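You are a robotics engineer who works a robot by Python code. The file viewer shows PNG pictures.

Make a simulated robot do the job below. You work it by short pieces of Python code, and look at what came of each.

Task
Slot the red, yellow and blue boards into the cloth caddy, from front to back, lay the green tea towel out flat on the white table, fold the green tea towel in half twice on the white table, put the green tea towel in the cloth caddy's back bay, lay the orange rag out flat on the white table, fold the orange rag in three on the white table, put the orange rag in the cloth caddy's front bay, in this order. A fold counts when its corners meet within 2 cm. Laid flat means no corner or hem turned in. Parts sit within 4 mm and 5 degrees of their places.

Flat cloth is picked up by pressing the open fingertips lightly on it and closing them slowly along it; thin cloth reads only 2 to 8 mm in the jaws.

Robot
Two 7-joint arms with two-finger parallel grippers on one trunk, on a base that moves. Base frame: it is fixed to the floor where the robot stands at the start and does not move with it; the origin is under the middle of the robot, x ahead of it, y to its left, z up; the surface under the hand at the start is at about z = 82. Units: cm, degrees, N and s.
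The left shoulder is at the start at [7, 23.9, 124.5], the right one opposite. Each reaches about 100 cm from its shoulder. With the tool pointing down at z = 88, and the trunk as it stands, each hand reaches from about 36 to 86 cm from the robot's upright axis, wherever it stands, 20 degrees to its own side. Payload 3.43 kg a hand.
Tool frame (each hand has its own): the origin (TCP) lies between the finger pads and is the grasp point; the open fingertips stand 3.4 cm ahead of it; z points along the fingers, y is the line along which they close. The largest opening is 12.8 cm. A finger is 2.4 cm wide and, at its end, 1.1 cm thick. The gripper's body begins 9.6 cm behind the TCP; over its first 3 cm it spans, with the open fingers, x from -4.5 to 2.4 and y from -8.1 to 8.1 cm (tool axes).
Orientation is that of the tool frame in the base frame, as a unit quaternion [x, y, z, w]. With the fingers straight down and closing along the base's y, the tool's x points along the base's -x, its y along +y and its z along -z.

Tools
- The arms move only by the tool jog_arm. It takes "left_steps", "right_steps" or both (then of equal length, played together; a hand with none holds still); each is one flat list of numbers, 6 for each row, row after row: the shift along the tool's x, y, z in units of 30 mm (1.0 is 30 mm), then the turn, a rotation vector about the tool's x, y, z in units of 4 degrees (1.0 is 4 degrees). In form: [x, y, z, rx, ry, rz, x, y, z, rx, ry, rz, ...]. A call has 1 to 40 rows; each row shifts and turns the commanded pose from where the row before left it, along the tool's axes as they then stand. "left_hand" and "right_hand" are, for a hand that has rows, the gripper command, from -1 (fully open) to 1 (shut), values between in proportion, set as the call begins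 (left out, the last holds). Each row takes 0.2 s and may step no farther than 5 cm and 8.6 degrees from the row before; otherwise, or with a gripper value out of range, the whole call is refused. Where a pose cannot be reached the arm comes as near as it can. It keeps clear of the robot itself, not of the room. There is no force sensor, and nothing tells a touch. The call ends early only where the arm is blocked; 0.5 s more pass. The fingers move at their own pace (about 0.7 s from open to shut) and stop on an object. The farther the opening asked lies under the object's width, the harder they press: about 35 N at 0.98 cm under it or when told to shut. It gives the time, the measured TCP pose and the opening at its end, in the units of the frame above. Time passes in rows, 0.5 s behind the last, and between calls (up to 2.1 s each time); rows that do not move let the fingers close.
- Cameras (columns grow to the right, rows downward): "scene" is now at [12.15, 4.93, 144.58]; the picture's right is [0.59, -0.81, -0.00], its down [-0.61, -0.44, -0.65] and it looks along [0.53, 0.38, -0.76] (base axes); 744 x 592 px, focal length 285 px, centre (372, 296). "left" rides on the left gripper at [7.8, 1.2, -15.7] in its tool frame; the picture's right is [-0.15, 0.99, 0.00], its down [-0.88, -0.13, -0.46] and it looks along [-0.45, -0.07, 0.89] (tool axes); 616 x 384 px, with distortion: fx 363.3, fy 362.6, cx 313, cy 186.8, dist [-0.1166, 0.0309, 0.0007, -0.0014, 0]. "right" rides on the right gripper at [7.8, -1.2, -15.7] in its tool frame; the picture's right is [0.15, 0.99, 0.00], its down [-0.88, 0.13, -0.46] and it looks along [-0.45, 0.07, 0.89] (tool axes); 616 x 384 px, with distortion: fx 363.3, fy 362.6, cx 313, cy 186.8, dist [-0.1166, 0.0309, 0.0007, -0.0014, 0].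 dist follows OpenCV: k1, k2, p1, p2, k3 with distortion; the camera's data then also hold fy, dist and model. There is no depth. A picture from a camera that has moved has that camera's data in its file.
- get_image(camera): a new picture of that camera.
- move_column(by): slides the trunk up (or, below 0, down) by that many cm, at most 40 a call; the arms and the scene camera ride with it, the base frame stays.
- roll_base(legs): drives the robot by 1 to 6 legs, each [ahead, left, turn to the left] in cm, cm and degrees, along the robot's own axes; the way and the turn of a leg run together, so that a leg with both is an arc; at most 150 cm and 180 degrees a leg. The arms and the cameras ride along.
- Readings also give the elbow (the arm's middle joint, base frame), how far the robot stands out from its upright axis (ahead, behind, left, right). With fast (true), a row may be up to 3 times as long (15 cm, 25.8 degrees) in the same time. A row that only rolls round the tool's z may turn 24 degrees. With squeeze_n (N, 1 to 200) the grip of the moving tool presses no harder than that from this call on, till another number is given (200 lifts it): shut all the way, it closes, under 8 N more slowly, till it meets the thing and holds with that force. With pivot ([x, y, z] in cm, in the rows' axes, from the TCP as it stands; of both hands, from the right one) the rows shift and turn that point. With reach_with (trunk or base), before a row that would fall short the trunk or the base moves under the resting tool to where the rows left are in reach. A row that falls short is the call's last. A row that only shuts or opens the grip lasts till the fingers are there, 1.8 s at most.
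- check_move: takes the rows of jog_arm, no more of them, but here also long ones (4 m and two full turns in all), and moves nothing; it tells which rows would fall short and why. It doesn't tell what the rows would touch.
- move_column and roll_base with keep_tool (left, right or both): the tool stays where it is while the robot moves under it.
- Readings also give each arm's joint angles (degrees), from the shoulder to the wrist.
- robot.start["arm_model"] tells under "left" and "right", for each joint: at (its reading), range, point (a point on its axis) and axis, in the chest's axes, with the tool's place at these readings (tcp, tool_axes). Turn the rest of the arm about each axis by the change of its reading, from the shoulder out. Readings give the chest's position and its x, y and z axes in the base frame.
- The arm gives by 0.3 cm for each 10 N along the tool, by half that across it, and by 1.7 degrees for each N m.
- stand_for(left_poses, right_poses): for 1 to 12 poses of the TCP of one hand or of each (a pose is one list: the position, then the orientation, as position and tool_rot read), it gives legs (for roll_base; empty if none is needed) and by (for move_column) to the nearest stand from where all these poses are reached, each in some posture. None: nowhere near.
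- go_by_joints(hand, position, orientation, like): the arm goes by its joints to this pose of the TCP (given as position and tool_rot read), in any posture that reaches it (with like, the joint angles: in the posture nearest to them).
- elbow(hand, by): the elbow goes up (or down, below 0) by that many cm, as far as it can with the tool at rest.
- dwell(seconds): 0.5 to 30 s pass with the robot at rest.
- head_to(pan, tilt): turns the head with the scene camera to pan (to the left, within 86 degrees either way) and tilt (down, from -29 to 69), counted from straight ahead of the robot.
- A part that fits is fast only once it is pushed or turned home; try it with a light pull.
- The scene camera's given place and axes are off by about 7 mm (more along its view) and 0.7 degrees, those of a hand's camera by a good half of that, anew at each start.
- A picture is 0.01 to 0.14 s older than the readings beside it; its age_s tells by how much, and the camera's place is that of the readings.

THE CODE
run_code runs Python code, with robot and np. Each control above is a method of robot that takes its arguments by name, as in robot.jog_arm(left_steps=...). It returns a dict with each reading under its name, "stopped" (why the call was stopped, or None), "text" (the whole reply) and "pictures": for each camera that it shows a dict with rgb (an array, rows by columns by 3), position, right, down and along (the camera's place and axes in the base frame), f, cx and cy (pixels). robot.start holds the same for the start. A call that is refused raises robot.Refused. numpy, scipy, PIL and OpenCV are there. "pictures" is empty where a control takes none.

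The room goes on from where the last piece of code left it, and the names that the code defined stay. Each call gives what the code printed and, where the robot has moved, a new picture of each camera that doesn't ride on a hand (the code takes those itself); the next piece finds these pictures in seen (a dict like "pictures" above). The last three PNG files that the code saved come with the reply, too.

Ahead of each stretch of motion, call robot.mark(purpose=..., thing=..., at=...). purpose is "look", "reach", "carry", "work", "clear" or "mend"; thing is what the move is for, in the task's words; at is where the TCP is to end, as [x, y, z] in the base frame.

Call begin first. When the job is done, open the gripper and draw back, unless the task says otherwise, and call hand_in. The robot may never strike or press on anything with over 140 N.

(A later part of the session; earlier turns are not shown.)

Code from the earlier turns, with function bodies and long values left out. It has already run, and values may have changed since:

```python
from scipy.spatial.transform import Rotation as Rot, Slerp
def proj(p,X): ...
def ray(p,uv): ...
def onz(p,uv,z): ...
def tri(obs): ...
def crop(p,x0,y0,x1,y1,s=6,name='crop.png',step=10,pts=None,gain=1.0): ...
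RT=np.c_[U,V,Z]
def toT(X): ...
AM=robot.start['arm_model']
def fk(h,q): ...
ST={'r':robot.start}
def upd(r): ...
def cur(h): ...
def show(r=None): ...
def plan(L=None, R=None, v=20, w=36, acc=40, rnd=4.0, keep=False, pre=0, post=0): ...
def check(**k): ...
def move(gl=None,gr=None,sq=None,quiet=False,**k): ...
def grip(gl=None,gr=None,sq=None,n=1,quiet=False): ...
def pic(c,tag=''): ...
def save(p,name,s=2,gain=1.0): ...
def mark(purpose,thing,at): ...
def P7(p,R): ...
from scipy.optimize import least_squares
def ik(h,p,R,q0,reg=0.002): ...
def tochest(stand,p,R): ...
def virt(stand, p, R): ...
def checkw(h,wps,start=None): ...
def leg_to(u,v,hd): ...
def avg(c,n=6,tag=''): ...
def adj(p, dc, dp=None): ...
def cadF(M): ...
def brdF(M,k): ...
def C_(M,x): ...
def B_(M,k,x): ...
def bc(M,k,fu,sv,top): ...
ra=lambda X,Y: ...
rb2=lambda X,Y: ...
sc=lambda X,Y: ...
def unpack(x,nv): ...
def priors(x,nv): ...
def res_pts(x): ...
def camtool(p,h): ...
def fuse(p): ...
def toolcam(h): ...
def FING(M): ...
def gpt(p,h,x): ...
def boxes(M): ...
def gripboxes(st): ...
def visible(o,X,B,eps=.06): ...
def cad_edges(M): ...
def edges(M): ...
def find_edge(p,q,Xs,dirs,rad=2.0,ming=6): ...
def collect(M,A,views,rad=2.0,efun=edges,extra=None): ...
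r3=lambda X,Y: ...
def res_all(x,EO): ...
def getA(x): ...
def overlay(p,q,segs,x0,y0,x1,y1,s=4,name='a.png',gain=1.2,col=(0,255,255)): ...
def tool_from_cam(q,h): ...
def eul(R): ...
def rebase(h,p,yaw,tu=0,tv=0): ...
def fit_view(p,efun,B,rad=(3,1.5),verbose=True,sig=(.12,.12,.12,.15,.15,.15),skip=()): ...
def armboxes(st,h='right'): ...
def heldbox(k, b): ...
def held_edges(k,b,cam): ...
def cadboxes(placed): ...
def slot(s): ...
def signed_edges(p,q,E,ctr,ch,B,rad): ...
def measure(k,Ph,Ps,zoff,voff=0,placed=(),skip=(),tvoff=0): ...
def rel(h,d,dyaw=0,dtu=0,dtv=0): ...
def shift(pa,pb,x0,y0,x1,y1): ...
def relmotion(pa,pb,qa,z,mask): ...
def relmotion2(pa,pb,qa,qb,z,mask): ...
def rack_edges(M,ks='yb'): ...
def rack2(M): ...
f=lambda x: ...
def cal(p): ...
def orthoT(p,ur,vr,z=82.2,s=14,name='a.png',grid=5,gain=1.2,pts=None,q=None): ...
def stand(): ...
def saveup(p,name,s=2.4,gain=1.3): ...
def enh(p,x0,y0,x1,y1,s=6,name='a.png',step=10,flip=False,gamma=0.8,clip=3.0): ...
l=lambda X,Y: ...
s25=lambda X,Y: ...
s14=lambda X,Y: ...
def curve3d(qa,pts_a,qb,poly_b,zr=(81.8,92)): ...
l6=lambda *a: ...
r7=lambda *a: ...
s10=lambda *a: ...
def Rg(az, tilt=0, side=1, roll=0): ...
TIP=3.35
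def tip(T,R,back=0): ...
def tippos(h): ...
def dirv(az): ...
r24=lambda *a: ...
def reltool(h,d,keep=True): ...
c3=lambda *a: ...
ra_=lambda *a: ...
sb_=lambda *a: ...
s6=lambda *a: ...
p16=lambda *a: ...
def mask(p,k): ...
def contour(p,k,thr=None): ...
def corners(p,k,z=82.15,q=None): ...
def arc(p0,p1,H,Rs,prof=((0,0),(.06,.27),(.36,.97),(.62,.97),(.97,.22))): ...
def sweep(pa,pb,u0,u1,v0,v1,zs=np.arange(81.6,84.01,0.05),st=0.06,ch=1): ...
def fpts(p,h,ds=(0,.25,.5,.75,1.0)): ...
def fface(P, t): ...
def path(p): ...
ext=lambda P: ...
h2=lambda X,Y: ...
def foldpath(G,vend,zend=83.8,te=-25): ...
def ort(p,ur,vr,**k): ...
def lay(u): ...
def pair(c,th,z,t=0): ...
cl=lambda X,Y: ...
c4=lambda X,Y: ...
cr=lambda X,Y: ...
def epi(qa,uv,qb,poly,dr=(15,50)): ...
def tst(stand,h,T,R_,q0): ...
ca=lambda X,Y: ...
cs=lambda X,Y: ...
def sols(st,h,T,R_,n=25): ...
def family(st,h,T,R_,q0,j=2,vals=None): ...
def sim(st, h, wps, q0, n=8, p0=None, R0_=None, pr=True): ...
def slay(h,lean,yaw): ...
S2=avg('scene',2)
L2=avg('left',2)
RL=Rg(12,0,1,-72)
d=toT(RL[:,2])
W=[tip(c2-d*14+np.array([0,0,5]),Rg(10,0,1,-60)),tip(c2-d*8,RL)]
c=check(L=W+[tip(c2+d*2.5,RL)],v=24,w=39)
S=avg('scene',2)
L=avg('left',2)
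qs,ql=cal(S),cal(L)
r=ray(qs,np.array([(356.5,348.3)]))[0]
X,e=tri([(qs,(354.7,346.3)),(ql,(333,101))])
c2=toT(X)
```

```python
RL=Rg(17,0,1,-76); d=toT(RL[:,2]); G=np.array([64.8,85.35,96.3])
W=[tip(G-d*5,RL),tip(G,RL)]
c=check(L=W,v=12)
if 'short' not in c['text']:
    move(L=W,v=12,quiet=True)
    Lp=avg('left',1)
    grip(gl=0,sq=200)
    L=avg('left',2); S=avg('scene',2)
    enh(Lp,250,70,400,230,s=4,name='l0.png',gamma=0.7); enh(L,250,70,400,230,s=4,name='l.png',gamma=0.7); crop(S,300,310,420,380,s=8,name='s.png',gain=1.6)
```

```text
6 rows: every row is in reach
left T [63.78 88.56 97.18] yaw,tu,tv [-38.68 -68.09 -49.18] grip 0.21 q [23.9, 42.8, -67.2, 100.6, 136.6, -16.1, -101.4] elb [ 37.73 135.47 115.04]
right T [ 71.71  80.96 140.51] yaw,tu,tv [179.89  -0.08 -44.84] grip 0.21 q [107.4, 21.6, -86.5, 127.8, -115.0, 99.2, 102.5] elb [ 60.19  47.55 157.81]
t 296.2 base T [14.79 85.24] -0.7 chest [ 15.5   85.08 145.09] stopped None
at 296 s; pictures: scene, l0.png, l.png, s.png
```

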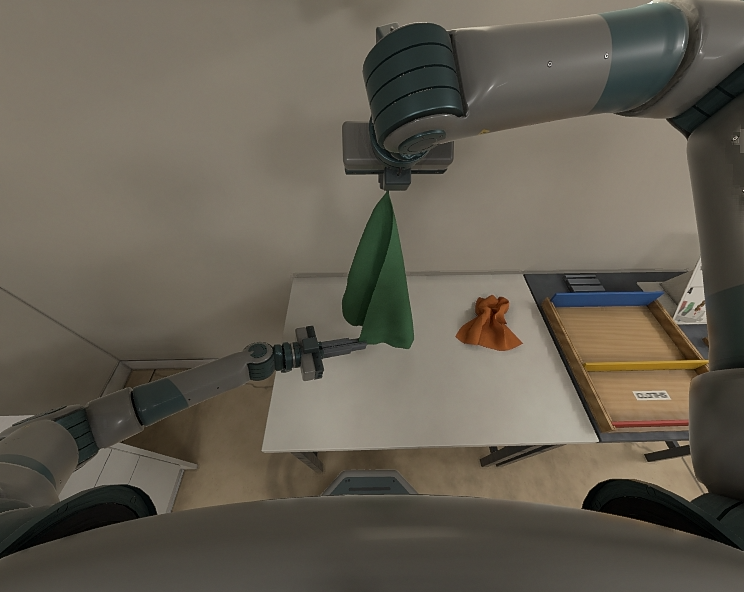

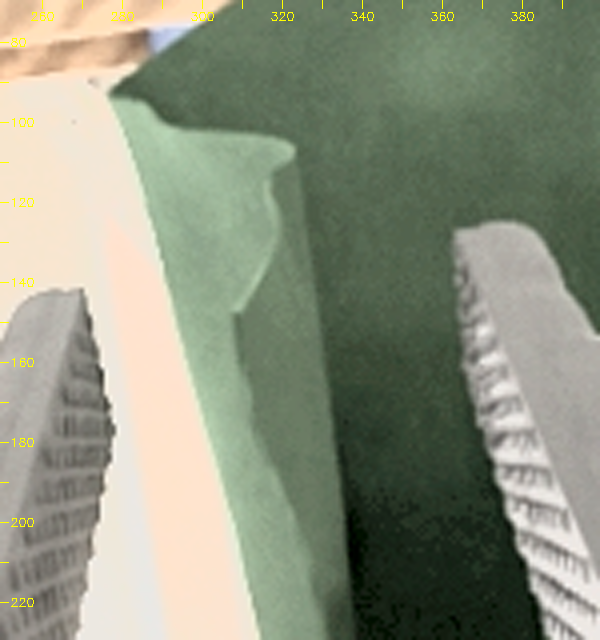

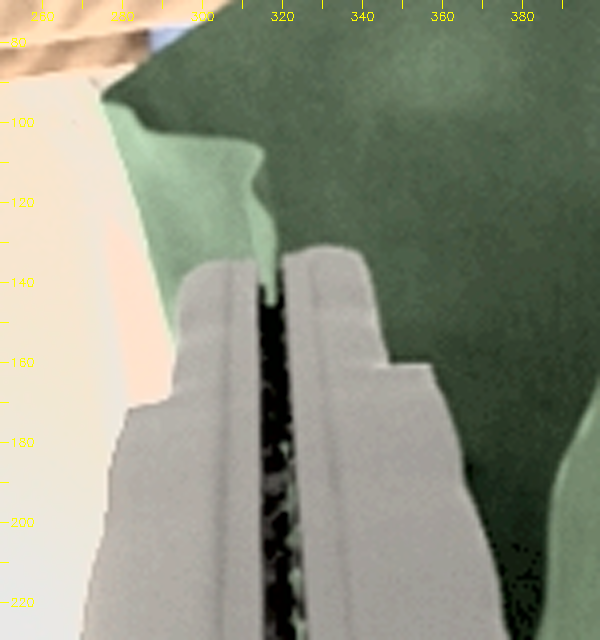

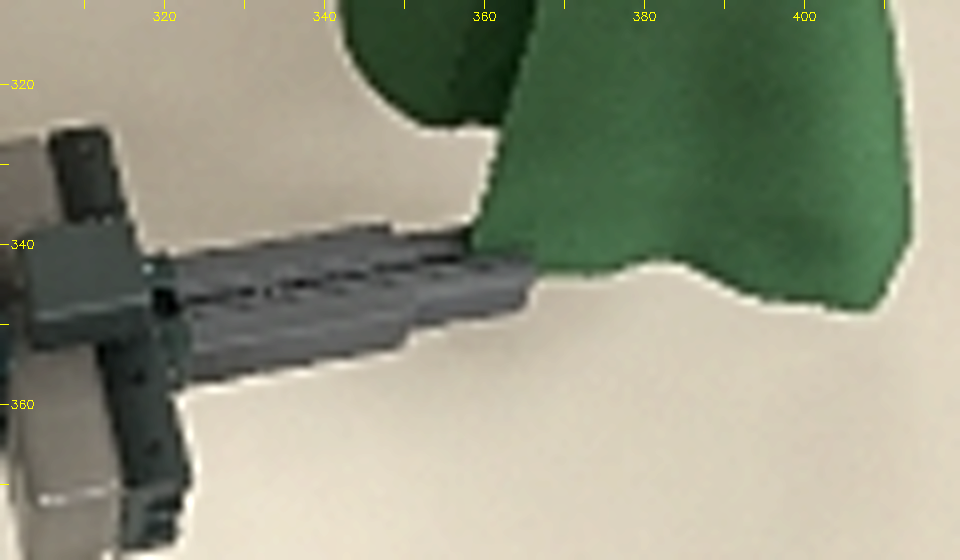

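```python
def best(st,h,T,R_,seeds):
    p,Rr=tip(T,R_); pc_,Rc_=tochest(st,p,Rr); o=[ik(h,pc_,Rc_,q) for q in seeds]; o.sort(key=lambda x:round(x[1],1)); return o[0][0].round(0).astype(int).tolist(),round(o[0][1],2)
sl=[[60,30,-85,90,105,-80,-116],[40,20,-70,90,130,-50,-150]]; sr=[[60,10,-85,90,-90,90,-110],[60,0,-100,70,-70,90,-140]]
for ub in (3,12):
  for z in (130,142):
    for vb,t in ((112,45),(116,45),(116,60),(120,60),(124,65)):
        st=(ub,vb,0,z); print('start',st,t,best(st,'left',(58.5,112.9,82.1),Rg(-90,t,1,-7),sl),best(st,'right',(47.5,112.9,82.1),Rg(-90,t,-1,7),sr))
    for vb,t in ((88,-15),(84,-15),(84,-25),(80,-25)):
        st=(ub,vb,0,z); print('end  ',st,t,best(st,'left',(58.5,68.4,83.9),Rg(-90,t,1,-7),sl),best(st,'right',(47.5,68.4,83.9),Rg(-90,t,-1,7),sr))
```

```text
start (3, 112, 0, 130) 45 ([51, 33, -75, 88, 98, -55, -145], 0.0) ([70, -14, -115, 80, -105, 113, -81], 0.0)
start (3, 116, 0, 130) 45 ([52, 29, -76, 87, 95, -53, -142], 0.0) ([70, -8, -116, 87, -106, 113, -79], 0.0)
start (3, 116, 0, 130) 60 ([42, 29, -64, 81, 108, -54, -163], 0.0) ([72, -21, -131, 72, -94, 113, -83], 0.0)
start (3, 120, 0, 130) 60 ([43, 25, -66, 80, 106, -52, -160], 0.0) ([73, -15, -130, 80, -96, 113, -80], 0.0)
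start (3, 124, 0, 130) 65 ([40, 20, -63, 76, 108, -52, -165], 0.0) ([74, -14, -135, 81, -94, 113, -79], 0.0)
end   (3, 88, 0, 130) -15 ([69, -21, -90, 47, 71, -95, -110], 1.48) ([51, 55, -79, 128, -123, 70, -107], 0.0)
end   (3, 84, 0, 130) -15 ([74, -19, -102, 48, 85, -92, -110], 0.0) ([51, 50, -79, 128, -125, 74, -102], 0.0)
end   (3, 84, 0, 130) -25 ([67, -21, -90, 46, 66, -102, -110], 1.87) ([46, 55, -76, 127, -120, 61, -110], 0.0)
end   (3, 80, 0, 130) -25 ([73, -21, -105, 44, 83, -99, -110], 0.0) ([46, 49, -75, 127, -124, 65, -105], 0.0)
start (3, 112, 0, 142) 45 ([44, 26, -74, 70, 101, -52, -162], 0.0) ([56, -16, -118, 61, -120, 107, -90], 0.0)
start (3, 116, 0, 142) 45 ([45, 22, -76, 69, 99, -50, -159], 0.0) ([57, -10, -118, 69, -121, 107, -88], 0.0)
start (3, 116, 0, 142) 60 ([29, 17, -45, 66, 90, -64, -170], 1.71) ([51, -21, -125, 47, -120, 113, -97], 0.0)
start (3, 120, 0, 142) 60 ([30, 14, -48, 63, 90, -61, -170], 1.39) ([54, -15, -126, 57, -118, 113, -93], 0.0)
start (3, 124, 0, 142) 65 ([29, 10, -47, 61, 90, -59, -170], 2.37) ([55, -14, -132, 58, -114, 113, -91], 0.0)
end   (3, 88, 0, 142) -15 ([58, -21, -90, 39, 61, -83, -115], 3.16) ([42, 51, -84, 115, -132, 59, -111], 0.0)
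end   (3, 84, 0, 142) -15 ([58, -21, -90, 36, 61, -86, -118], 1.26) ([42, 46, -84, 115, -134, 62, -107], 0.0)
end   (3, 84, 0, 142) -25 ([57, -21, -90, 39, 56, -90, -114], 3.62) ([38, 50, -80, 113, -127, 49, -116], 0.0)
end   (3, 80, 0, 142) -25 ([57, -21, -90, 35, 56, -93, -117], 1.75) ([38, 46, -80, 113, -131, 53, -111], 0.0)
start (12, 112, 0, 130) 45 ([47, 39, -78, 105, 88, -49, -133], 0.0) ([69, -16, -119, 91, -99, 113, -66], 0.0)
start (12, 116, 0, 130) 45 ([48, 35, -79, 104, 84, -49, -128], 0.0) ([69, -11, -119, 98, -100, 113, -63], 0.0)
start (12, 116, 0, 130) 60 ([37, 36, -69, 98, 102, -45, -154], 0.0) ([71, -21, -130, 85, -89, 113, -67], 0.5)
start (12, 120, 0, 130) 60 ([39, 32, -71, 97, 98, -43, -149], 0.0) ([71, -17, -132, 91, -90, 113, -65], 0.0)
start (12, 124, 0, 130) 65 ([36, 27, -68, 93, 101, -42, -155], 0.0) ([71, -16, -136, 92, -88, 113, -64], 0.0)
end   (12, 88, 0, 130) -15 ([73, -21, -102, 61, 84, -93, -95], 0.0) ([44, 59, -81, 141, -133, 73, -98], 0.0)
end   (12, 84, 0, 130) -15 ([73, -15, -102, 70, 83, -93, -92], 0.0) ([43, 52, -80, 141, -135, 78, -93], 0.0)
end   (12, 84, 0, 130) -25 ([65, -21, -94, 58, 71, -108, -97], 0.01) ([39, 59, -77, 139, -132, 62, -100], 0.0)
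end   (12, 80, 0, 130) -25 ([73, -16, -105, 68, 85, -100, -91], 0.0) ([38, 52, -76, 140, -135, 68, -96], 0.0)
start (12, 112, 0, 142) 45 ([40, 34, -79, 89, 92, -44, -150], 0.0) ([52, -15, -119, 74, -119, 112, -77], 0.0)
start (12, 116, 0, 142) 45 ([41, 30, -81, 88, 89, -42, -145], 0.0) ([53, -10, -118, 81, -120, 113, -75], 0.0)
start (12, 116, 0, 142) 60 ([19, 22, -46, 79, 90, -60, -170], 0.3) ([53, -21, -132, 63, -107, 113, -79], 0.23)
start (12, 120, 0, 142) 60 ([27, 23, -60, 78, 99, -50, -170], 0.01) ([54, -16, -133, 70, -108, 113, -76], 0.0)
start (12, 124, 0, 142) 65 ([21, 15, -49, 75, 90, -56, -170], 0.86) ([55, -15, -138, 71, -105, 113, -75], 0.0)
end   (12, 88, 0, 142) -15 ([53, -21, -90, 49, 57, -92, -105], 0.94) ([34, 55, -85, 126, -144, 61, -102], 0.0)
end   (12, 84, 0, 142) -15 ([62, -18, -108, 54, 77, -85, -100], 0.0) ([34, 50, -85, 126, -146, 66, -99], 0.0)
end   (12, 84, 0, 142) -25 ([52, -21, -90, 48, 54, -100, -105], 1.4) ([29, 55, -80, 124, -141, 51, -106], 0.0)
end   (12, 80, 0, 142) -25 ([62, -20, -111, 50, 77, -92, -100], 0.0) ([29, 49, -80, 124, -144, 56, -103], 0.0)
at 296 s; pictures: none, as the robot has not moved
```

```python
WL=[tip((69.5,98,103),Rg(10,0,1,-48)),tip((74.5,107.6,118),Rg(0,0,1,-4))]
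WR=[tip((74.3,73,130),Rg(-125,0,1,25)),tip((74.5,63.6,118),Rg(8,0,-1,-16))]
rows,_=plan(L=WL,R=WR,v=20,w=36)
# tip distance along the way
def track(h,rw):
    p,Rm=cur(h); out=[]
    for r_ in np.array(rw).reshape(-1,6):
        p=p+Rm@(r_[:3]*3); Rm=Rm@Rot.from_rotvec(np.radians(r_[3:]*4)).as_matrix(); out.append(toT(p+Rm[:,2]*TIP))
    return np.array(out)
print(np.linalg.norm(track('left',rows['left'])-track('right',rows['right']),axis=1).round(1))
c=check(L=WL,R=WR,v=20,w=36)
if 'short' not in c['text']:
    mark('work','green tea towel',(63,113,121))
    move(L=WL,R=WR,v=20,w=36)
    upd(robot.roll_base(legs=[leg_to(3.4,90.5,-0.7)])); show()
```

```text
[42.6 41.3 39.6 38.2 37.3 36.8 36.4 36.3 36.3 36.9 38.1 39.8 41.9 43.5 44. ]
15 rows: every row is in reach
left T [ 74.61 107.74 121.33] yaw,tu,tv [-89.71  -4.23   0.02] grip 0.21 q [113.4, 41.5, -124.0, 106.6, 104.6, -64.8, -32.0] elb [ 54.31 134.71 157.  ]
right T [ 74.17  64.44 121.13] yaw,tu,tv [ 98.65 -15.88  -2.55] grip 0.21 q [95.0, 32.4, -98.6, 105.4, -95.0, 97.5, 153.2] elb [ 59.21  39.93 147.65]
t 299.9 base T [14.79 85.24] -0.7 chest [ 15.72  85.07 145.04] stopped None
left T [ 63.14 113.06 121.24] yaw,tu,tv [-89.8   -4.14   0.1 ] grip 0.21 q [113.4, 41.5, -124.0, 106.7, 104.6, -64.8, -31.9] elb [ 43.15 139.7  156.76]
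right T [ 62.94  69.75 121.12] yaw,tu,tv [ 98.34 -15.56  -2.19] grip 0.21 q [95.0, 32.4, -98.4, 105.3, -94.7, 97.4, 153.4] elb [ 47.44  45.43 147.76]
t 302.2 base T [ 3.73 90.23] -1.1 chest [  4.22  90.26 145.01] stopped None
at 302 s; pictures: scene
```

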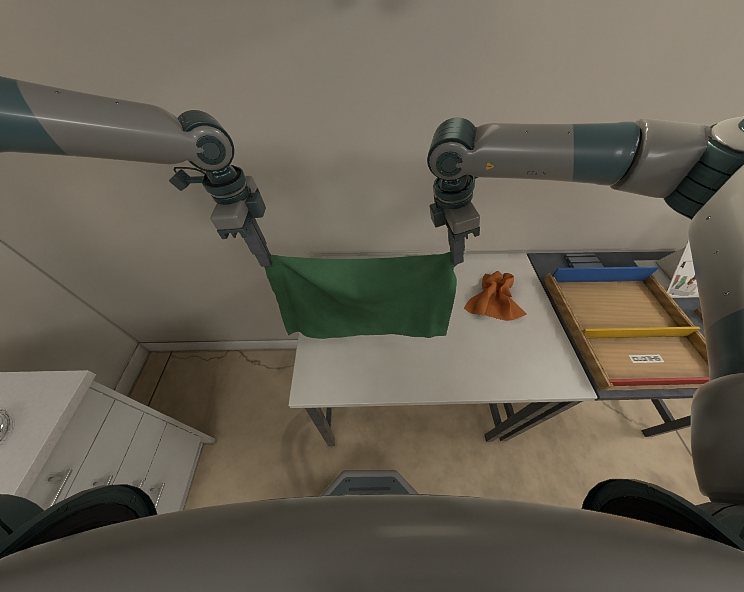

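```python
S=avg('scene',3); L=avg('left',2); R=avg('right',2)
crop(S,240,225,490,365,s=5,name='s.png',gain=1.6); save(L,'l.png',1.5,1.2); save(R,'r.png',1.5,1.2)
print(tippos('left'),tippos('right'))
```

```text
[ 63.14 112.82 117.9 ] [ 63.07  68.85 117.9 ]
at 306 s; pictures: s.png, l.png, r.png
```

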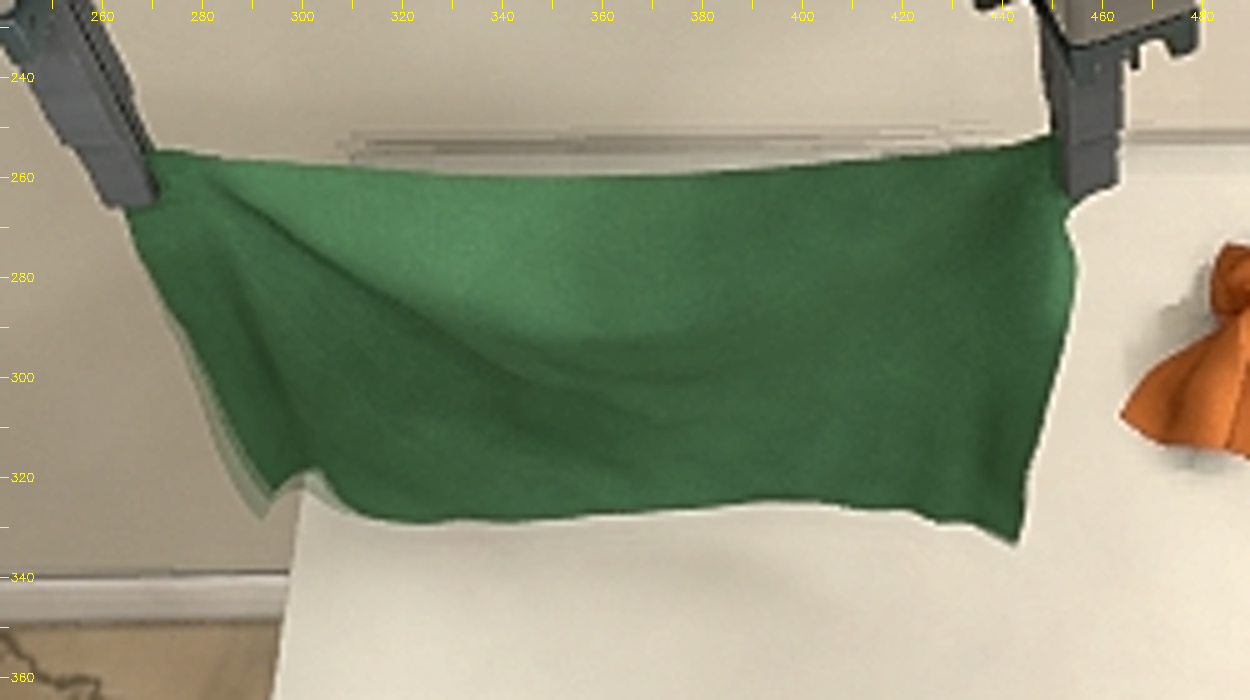

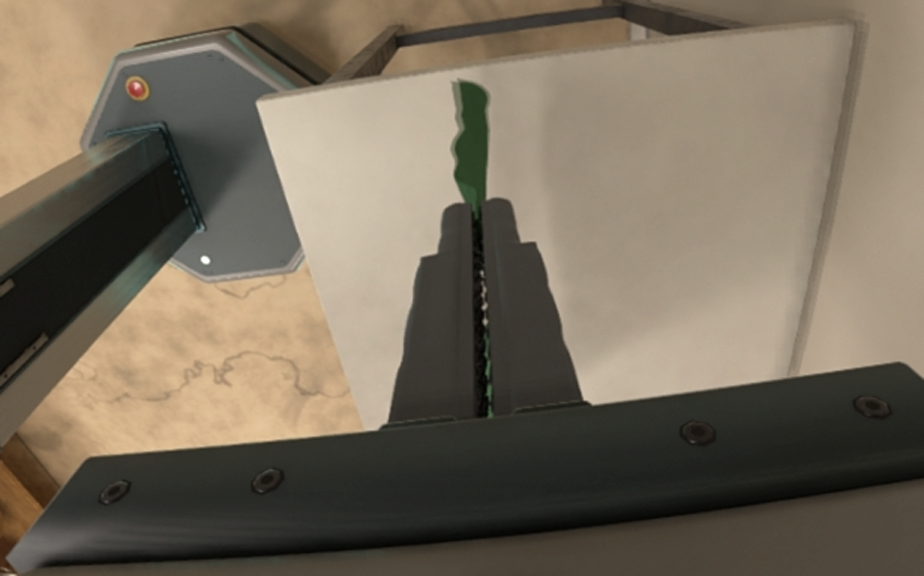

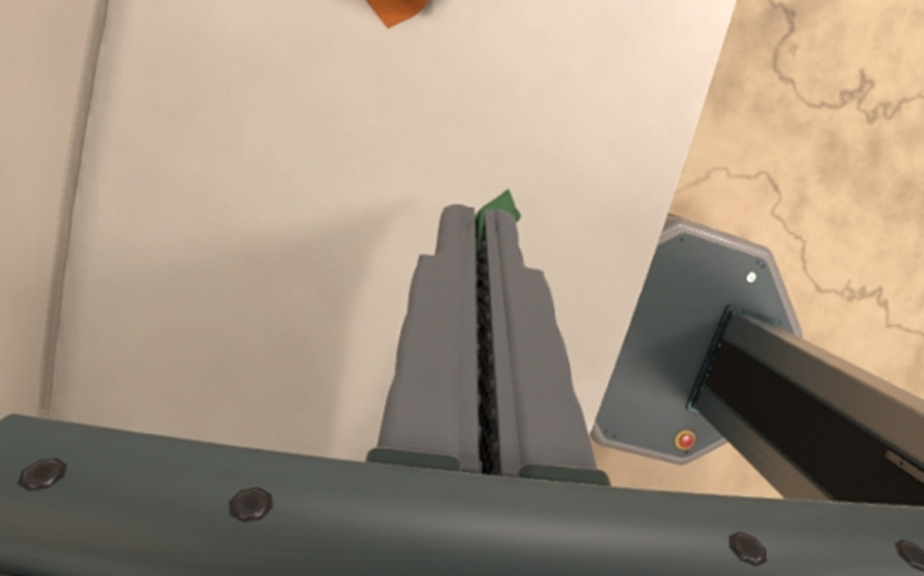

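```python
vl,vr=114.3,68.3
RLf=lambda t:Rg(0,t,1,0); RRf=lambda t,y=8,le=20:Rg(y,t,-1,-le)
W0L=[tip((65.0,vl,114.0),RLf(0))]; W0R=[tip((65.0,vr,114.0),RRf(0))]
path1=[((62.6,111.0),0),((53.5,102.3),-3),((44.3,93.6),-8)]
WL=[tip((u,vl,z),RLf(t)) for (u,z),t in path1]; WR=[tip((u,vr,z),RRf(t,10,16)) for (u,z),t in path1]
path2=[((47,94.4),-14),((52,93.2),-22),((56.5,89),-30),((59,84),-35)]
WL2=[tip((u,vl,z),RLf(t)) for (u,z),t in path2]; WR2=[tip((u,vr,z),RRf(t,8,16)) for (u,z),t in path2]
c=check(L=W0L+WL+WL2,R=W0R+WR+WR2,v=14)
```

```text
21 rows: every row is in reach
at 306 s; pictures: scene
```

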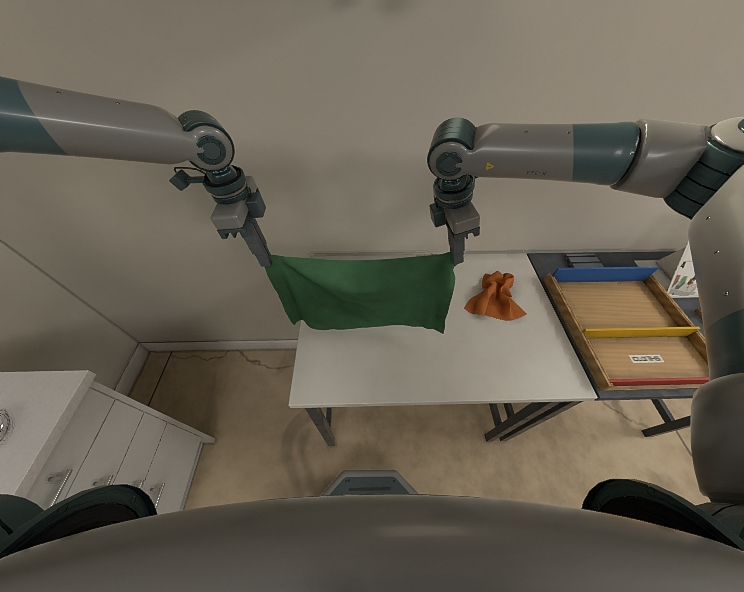

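```python
W0L=[tip((65.0,vl,113.0),RLf(0))]; W0R=[tip((65.0,vr,113.0),RRf(0))]
move(L=W0L,R=W0R,v=7,acc=12)
S=avg('scene',1); crop(S,240,235,490,365,s=5,name='s.png',gain=1.6)
```

```text
left T [ 64.92 114.19 116.27] yaw,tu,tv [-89.72  -0.16   0.01] grip 0.21 q [107.5, 39.3, -123.8, 102.2, 99.2, -65.5, -31.9] elb [ 44.99 138.94 153.53]
right T [ 64.81  69.41 116.14] yaw,tu,tv [ 98.62 -19.92  -3.1 ] grip 0.21 q [91.3, 29.3, -101.9, 100.6, -100.6, 96.5, 152.7] elb [ 48.33  47.59 145.21]
t 308.3 base T [ 3.71 90.25] -1.1 chest [  4.17  90.38 144.82] stopped None
at 309 s; pictures: scene, s.png
```

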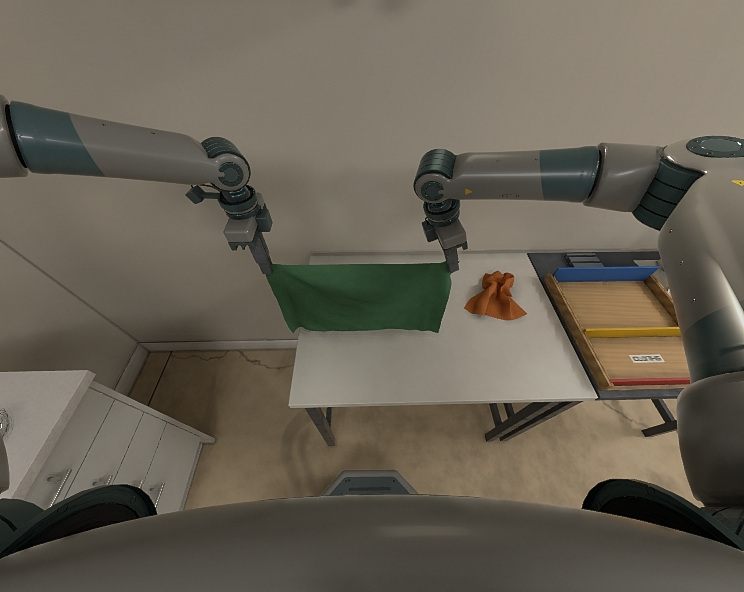

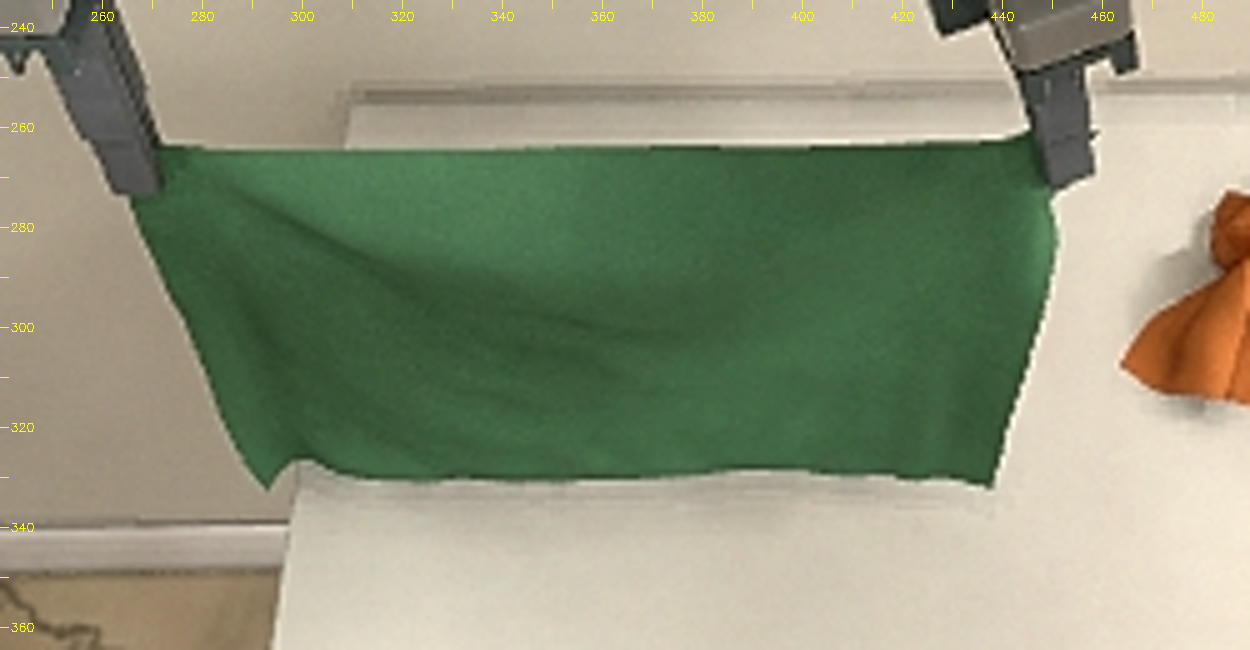

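```python
qs=cal(S); print([toT(x).round(1) for x in onz(qs,[(293,332.5),(300,326),(320,330.5),(400,329),(438,332)],83.3)])
path1=[((63.0,111.2),0),((58.5,109.0),0),((51.0,101.6),-3),((43.3,93.8),-8)]
WL=[tip((u,vl,z),RLf(t)) for (u,z),t in path1]; WR=[tip((u,vr,z),RRf(t,9,17)) for (u,z),t in path1]
c=check(L=WL,R=WR,v=13)
if 'short' not in c['text']:
    move(L=WL,R=WR,v=13,acc=25)
    S=avg('scene',3); L=avg('left',2); R=avg('right',2)
    crop(S,220,300,500,440,s=4,name='s.png',gain=1.6); save(L,'l.png',1.5,1.2); save(R,'r.png',1.5,1.2)
```

```text
[array([ 64.3, 114.2,  83.3]), array([ 66.8, 112.2,  83.3]), array([ 64.9, 105.4,  83.3]), array([64.9, 78.9, 83.3]), array([63.4, 66.4, 83.3])]
13 rows: every row is in reach
left T [ 43.81 114.6   97.42] yaw,tu,tv [-90.09   0.27   7.87] grip 0.21 q [80.3, 46.7, -123.0, 122.6, 68.3, -62.6, -7.4] elb [ 42.13 143.   138.4 ]
right T [43.57 69.44 97.12] yaw,tu,tv [ 99.46 -18.07   5.13] grip 0.21 q [69.6, 33.1, -110.6, 120.0, -116.2, 90.5, 173.0] elb [ 44.53  44.85 131.25]
t 313.1 base T [ 3.71 90.24] -1.1 chest [  4.05  90.52 145.39] stopped None
at 313 s; pictures: scene, s.png, l.png, r.png
```

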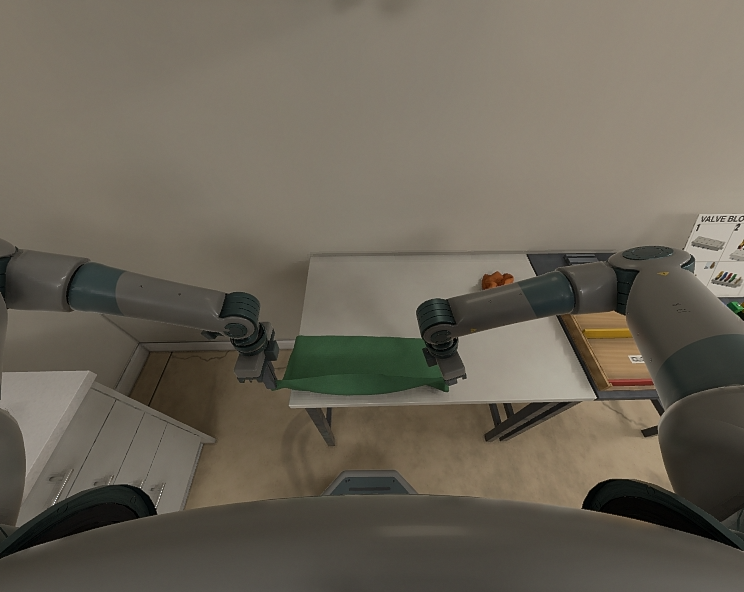

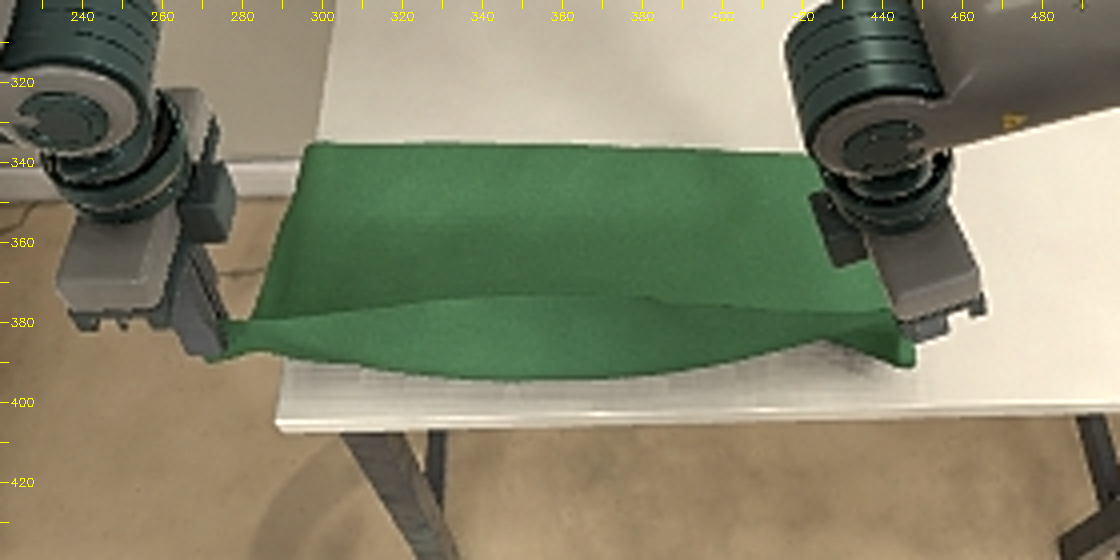

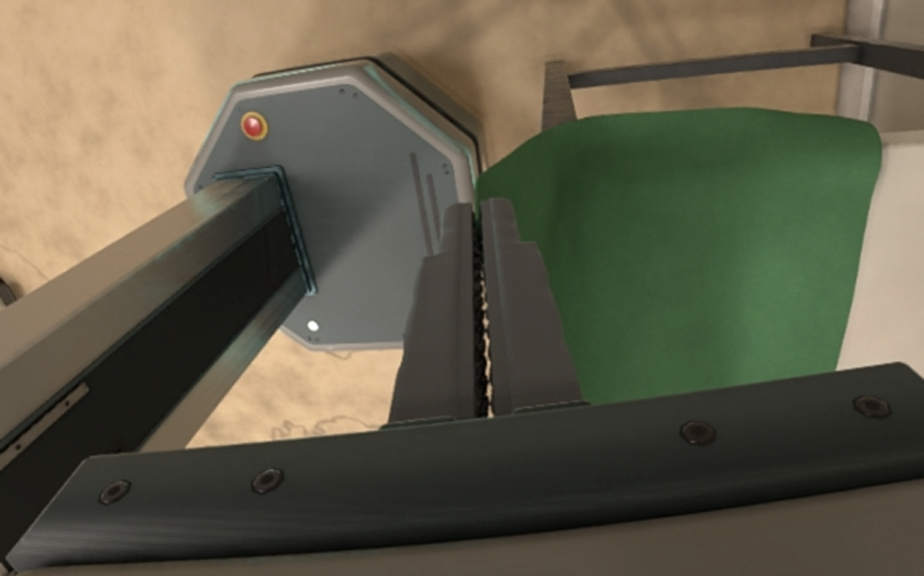

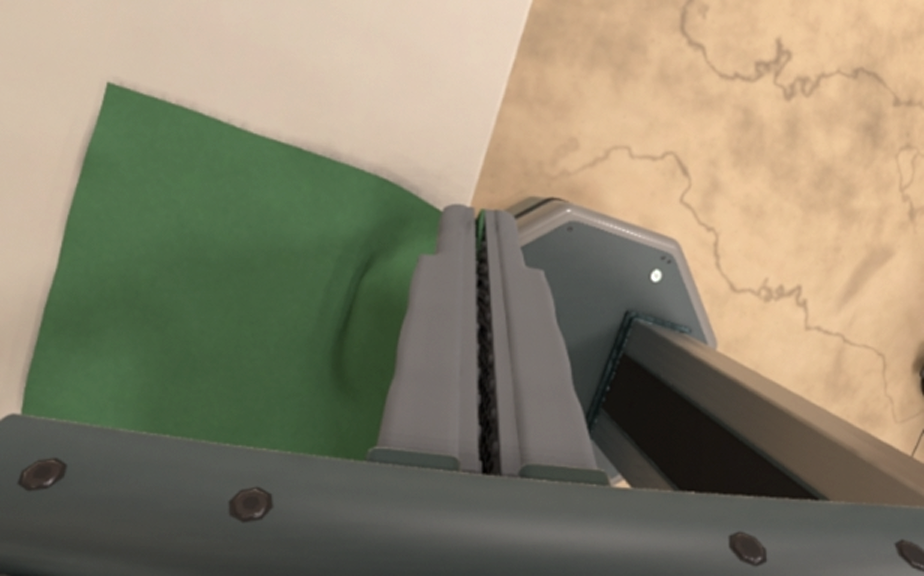

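```python
qs,ql,qr=cal(S),cal(L),cal(R)
h15=lambda X,Y:((X+.5)/1.5-.5,(Y+.5)/1.5-.5)
print('right cam',[toT(x).round(2) for x in onz(qr,[h15(108,82),h15(70,215),h15(25,410),h15(260,135),h15(385,178)],82.1)])
print('left cam',[toT(x).round(2) for x in onz(ql,[h15(882,146),h15(860,250),h15(837,370),h15(915,143)],82.1)])
print('left cam edge',[toT(x).round(2) for x in onz(ql,[h15(872,123),h15(750,108),h15(620,114)],81.2)])
print('scene',[toT(x).round(2) for x in onz(qs,[(300,335),(340,335.2),(380,336),(415,338),(296,336),(290,358)],82.1)])
enh(L,500,50,616,130,s=8,name='l.png',gamma=0.7); crop(S,270,320,330,400,s=10,name='s.png',gain=1.6)
```

```text
right cam [array([61.62, 66.61, 82.1 ]), array([62.16, 73.92, 82.1 ]), array([62.92, 85.66, 82.1 ]), array([53.49, 67.1 , 82.1 ]), array([46.51, 67.43, 82.1 ])]
left cam [array([ 64.13, 112.9 ,  82.1 ]), array([ 63.9 , 106.61,  82.1 ]), array([63.95, 97.71, 82.1 ]), array([ 65.92, 112.93,  82.1 ])]
left cam edge [array([ 63.89, 113.99,  81.2 ]), array([ 57.08, 115.4 ,  81.2 ]), array([ 49.96, 115.76,  81.2 ])]
scene [array([ 64.25, 112.22,  82.1 ]), array([63.87, 98.9 , 82.1 ]), array([63.25, 85.57, 82.1 ]), array([62.23, 73.98, 82.1 ]), array([ 63.9, 113.5,  82.1]), array([ 56.04, 114.34,  82.1 ])]
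at 313 s; pictures: l.png, s.png
```

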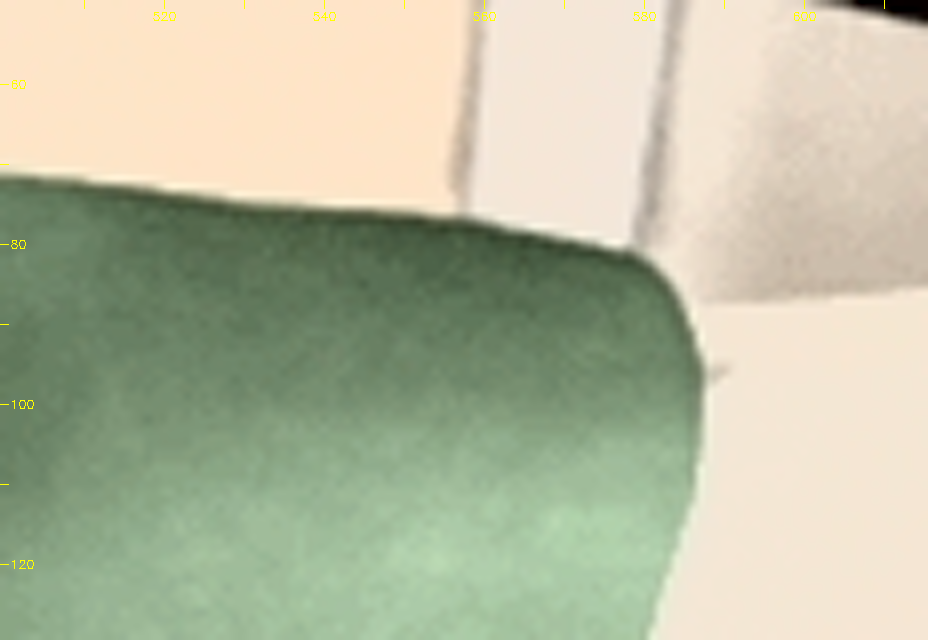

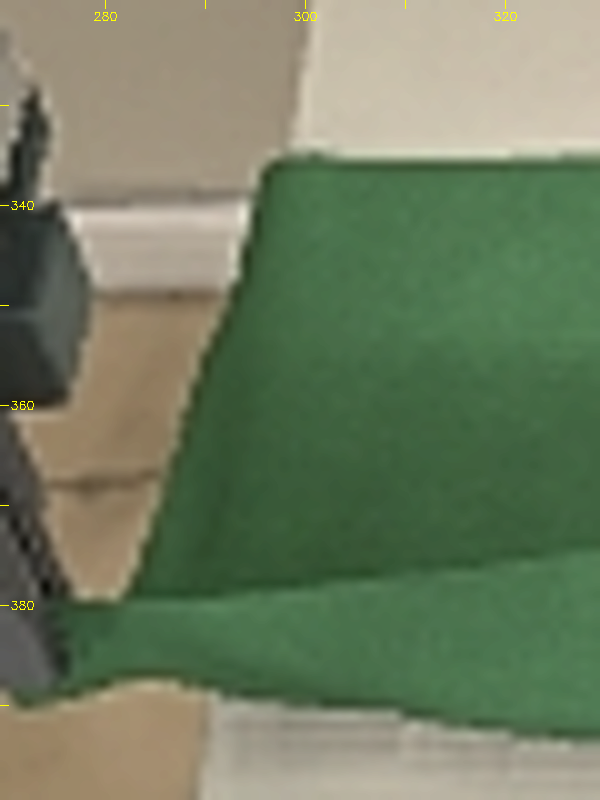

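```python
pl=[((47.5,93.4),-12),((53.5,91.6),-20),((58.8,87.6),-29),((61.3,84.0),-34)]
pr=[((46.3,93.4),-12),((51.5,91.6),-20),((56.3,87.7),-29),((58.7,84.2),-34)]
WL=[tip((u,114.25,z),Rg(-1.5,t,1,0)) for (u,z),t in pl]; WR=[tip((u,68.3,z),RRf(t,y,17)) for ((u,z),t),y in zip(pr,(8,4,1,0))]
c=check(L=WL,R=WR,v=12)
if 'short' not in c['text']:
    move(L=WL,R=WR,v=12,acc=25)
    S=avg('scene',3); L=avg('left',2); R=avg('right',2)
    crop(S,250,300,480,420,s=5,name='s.png',gain=1.6); save(L,'l.png',1.5,1.2); save(R,'r.png',1.5,1.2)
    print(tippos('left'),tippos('right'))
```

```text
12 rows: every row is in reach
left T [ 63.19 114.42  86.55] yaw,tu,tv [-91.51   0.97  34.03] grip 0.21 q [64.3, 12.6, -113.7, 29.5, 112.6, -86.5, -76.1] elb [ 48.62 119.73 125.8 ]
right T [60.36 69.29 86.83] yaw,tu,tv [ 89.93 -17.18  34.17] grip 0.21 q [61.8, 7.7, -104.7, 37.9, -91.1, 94.3, 118.2] elb [ 47.28  63.19 124.39]
t 317.0 base T [ 3.71 90.24] -1.1 chest [  4.19  90.42 145.38] stopped None
[ 61.32 114.48  83.77] [58.56 68.3  84.18]
at 317 s; pictures: scene, s.png, l.png, r.png
```

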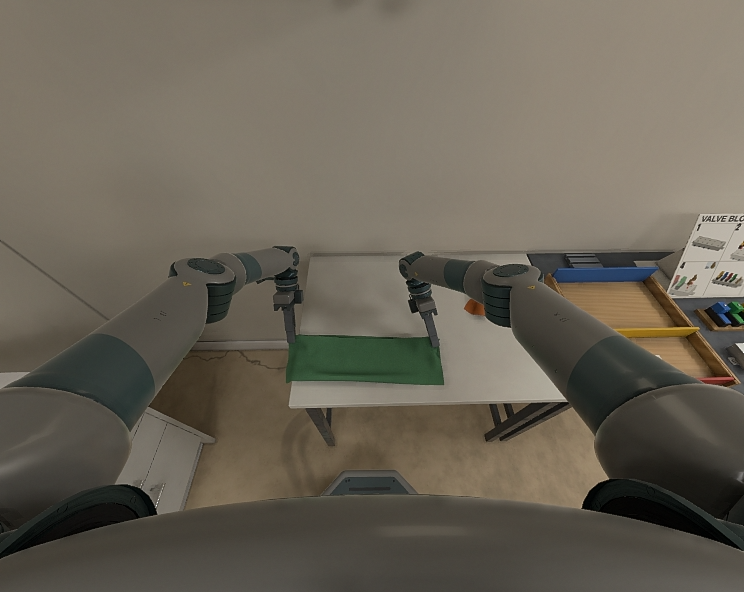

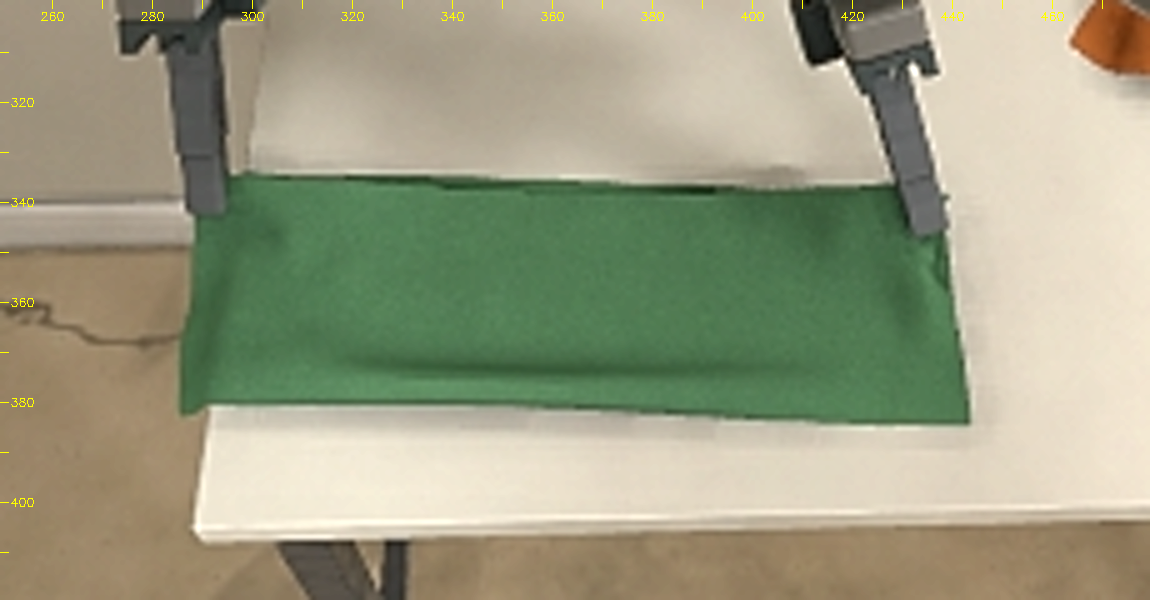

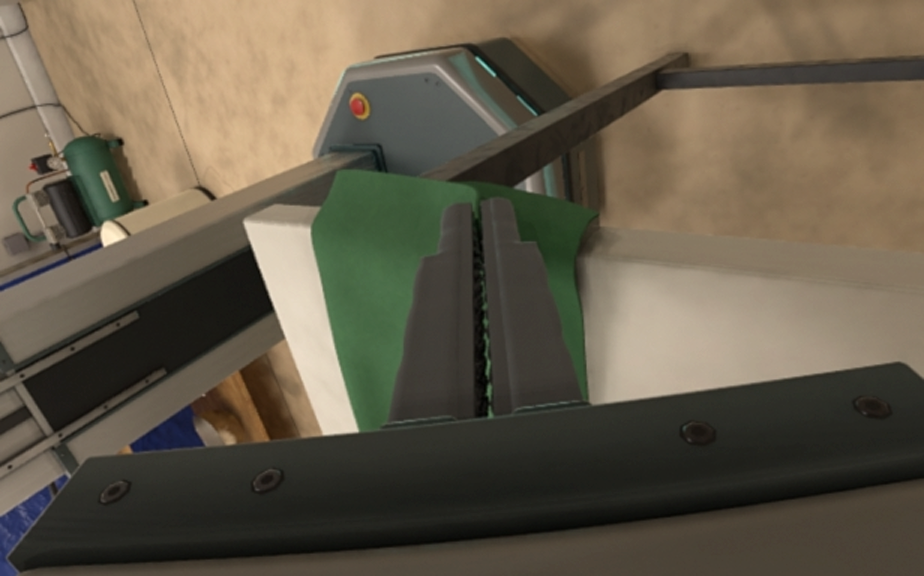

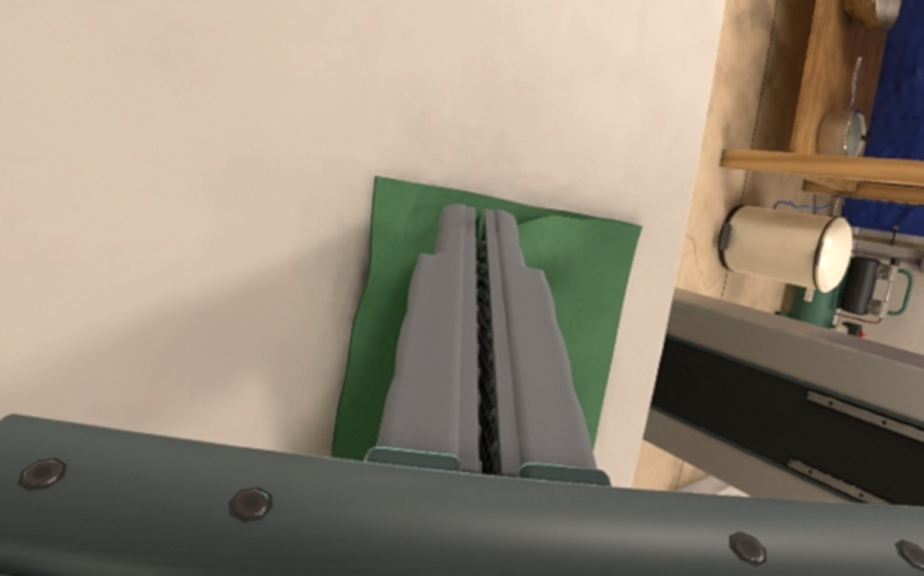

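```python
qs,ql,qr=cal(S),cal(L),cal(R)
print('right cam',[toT(x).round(2) for x in onz(qr,[h15(376,176),h15(641,226),h15(600,420)],82.2)])
print('left cam',[toT(x).round(2) for x in onz(ql,[h15(311,232),h15(358,425),h15(576,262),h15(588,395),h15(245,222),h15(590,258),h15(900,292)],82.1)])
print('scene crease',[toT(x).round(2) for x in onz(qs,[(291,381),(330,380.5),(360,381),(400,383.5),(443.5,384.3)],82.3)])
print('scene hem',[toT(x).round(2) for x in onz(qs,[(320,335.5),(340,337),(365,338),(390,338),(415,337.5)],82.3)])
X,e=tri([(ql,h15(337,170)),(qs,(286,382.3))]); print(toT(X),e)
enh(L,190,95,420,200,s=5,name='l.png',gamma=0.7)
print(ST['r']['stands out'])
```

```text
right cam [array([61.66, 66.63, 82.2 ]), array([46.29, 67.37, 82.2 ]), array([46.57, 78.24, 82.2 ])]
left cam [array([ 48.77, 112.77,  82.1 ]), array([47.02, 98.37, 82.1 ]), array([ 64.31, 112.69,  82.1 ]), array([ 64.3 , 106.23,  82.1 ]), array([ 42.49, 113.  ,  82.1 ]), array([ 64.9 , 112.92,  82.1 ]), array([ 74.69, 112.93,  82.1 ])]
scene crease [array([ 48.54, 112.86,  82.3 ]), array([ 48.41, 101.23,  82.3 ]), array([48.03, 92.25, 82.3 ]), array([46.97, 80.33, 82.3 ]), array([46.41, 67.37, 82.3 ])]
scene hem [array([ 63.81, 105.47,  82.3 ]), array([63.1 , 98.82, 82.3 ]), array([62.53, 90.56, 82.3 ]), array([62.34, 82.3 , 82.3 ]), array([62.33, 74.  , 82.3 ])]
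[ 49.2  115.27  79.46] [0.17, 0.17]
[78.6, 29.9, 38.3, 34.6]
at 317 s; pictures: l.png
```

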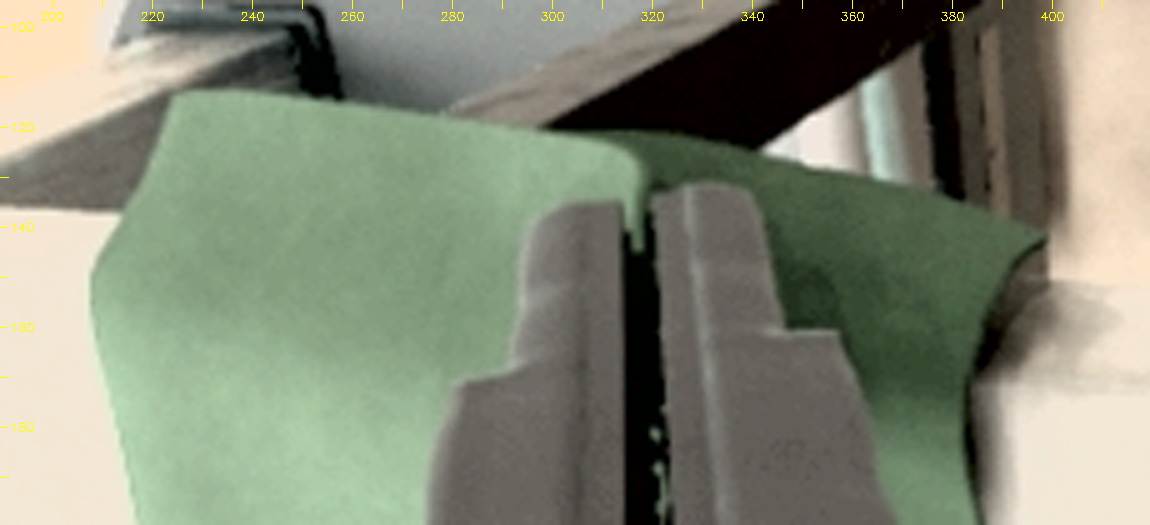

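```python
def Rfold(psi,side,phi,tau=90):
    return RT@Rot.from_euler('x',phi,degrees=True).as_matrix()@RT.T@Rg(-90+psi,tau,side)
def ikm(h,p,R_,q0,mg=7,reg=0.004):
    rg=np.array(AM[h]['range'],float); lo=rg[:,0]+mg; hi=rg[:,1]-mg; q0=np.clip(np.array(q0,float),lo+.01,hi-.01)
    def res(q):
        a_,B_2,_=fk(h,q); return np.r_[a_-p,np.degrees(Rot.from_matrix(B_2.T@R_).as_rotvec())*.3,reg*(q-q0)]
    s=least_squares(res,q0,bounds=(lo,hi),max_nfev=30); return s.x,float(np.linalg.norm(s.fun[:6]))
def foldtest(h,psi,side,u,st1,dv,q0,phi0=8):
    st2_=(st1[0],st1[1]-dv,st1[2],st1[3])
    seq=[(st1,(u,113.3,82),phi0),(st1,(u,112,88),22),(st1,(u,108,93),38),(st1,(u,105,95),55),(st2_,(u,105-dv,95),55),(st2_,(u-1,(105-dv+69)/2,92),75),(st2_,(u-2,70.5,87),95),(st2_,(u-2,69,84),112)]
    q=q0; es=[]; qq=[]
    for s_,T,ph in seq:
        p,Rr=tip(T,Rfold(psi,side,ph)); a_,b_=tochest(s_,p,Rr); qn,e=ikm(h,a_,b_,q); es.append(e); qq.append(qn); q=qn
        if e>1.5: break
    return max(es),qq
import time; t0=time.time()
st1=(5,114,0,130)
for psi in (30,50,65,80):
  for side in (1,-1):
    for q0 in ([50,0,-90,80,-140,90,-100],[50,0,-90,80,-140,90,80],[50,0,-90,80,30,-90,80],[50,0,-90,80,30,-90,-100]):
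        e,qq=foldtest('right',psi,side,51,st1,30,q0)
        if e<1.5: print(psi,side,round(e,2),qq[0].round(0).astype(int).tolist(),qq[3].round(0).astype(int).tolist(),qq[-1].round(0).astype(int).tolist())
print(time.time()-t0)
```

```text
65 1 1.1 [14, 3, -85, 87, -72, -108, -165] [11, 15, -71, 134, -57, -106, -157] [-6, 41, -57, 132, -46, -61, -84]
65 -1 0.88 [13, 2, -84, 88, -72, -108, 11] [10, 15, -70, 134, -58, -105, 22] [-7, 40, -56, 132, -45, -60, 95]
65 -1 0.88 [13, 2, -84, 88, -72, -108, 11] [10, 15, -70, 134, -58, -105, 22] [-7, 40, -56, 132, -45, -60, 95]
80 1 0.82 [-27, -16, -27, 96, -130, -36, -153] [-24, 2, -38, 132, -68, -46, -165] [-35, 0, -12, 122, -50, -9, -114]
80 1 0.01 [23, 11, -101, 96, -64, -108, -163] [22, 26, -90, 132, -62, -104, -139] [13, 41, -88, 122, -67, -81, -61]
80 -1 0.01 [-27, -16, -27, 96, -130, -36, 27] [-30, -8, -29, 132, -64, -33, 6] [-36, -3, -10, 122, -31, -7, 45]
80 -1 0.01 [23, 11, -101, 96, -64, -108, 17] [22, 26, -90, 132, -62, -104, 41] [13, 41, -88, 122, -67, -81, 119]
80 -1 0.01 [23, 11, -101, 96, -64, -108, 17] [22, 26, -90, 132, -62, -104, 41] [13, 41, -88, 122, -67, -81, 119]
8.824225187301636
at 317 s; pictures: none, as the robot has not moved
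```

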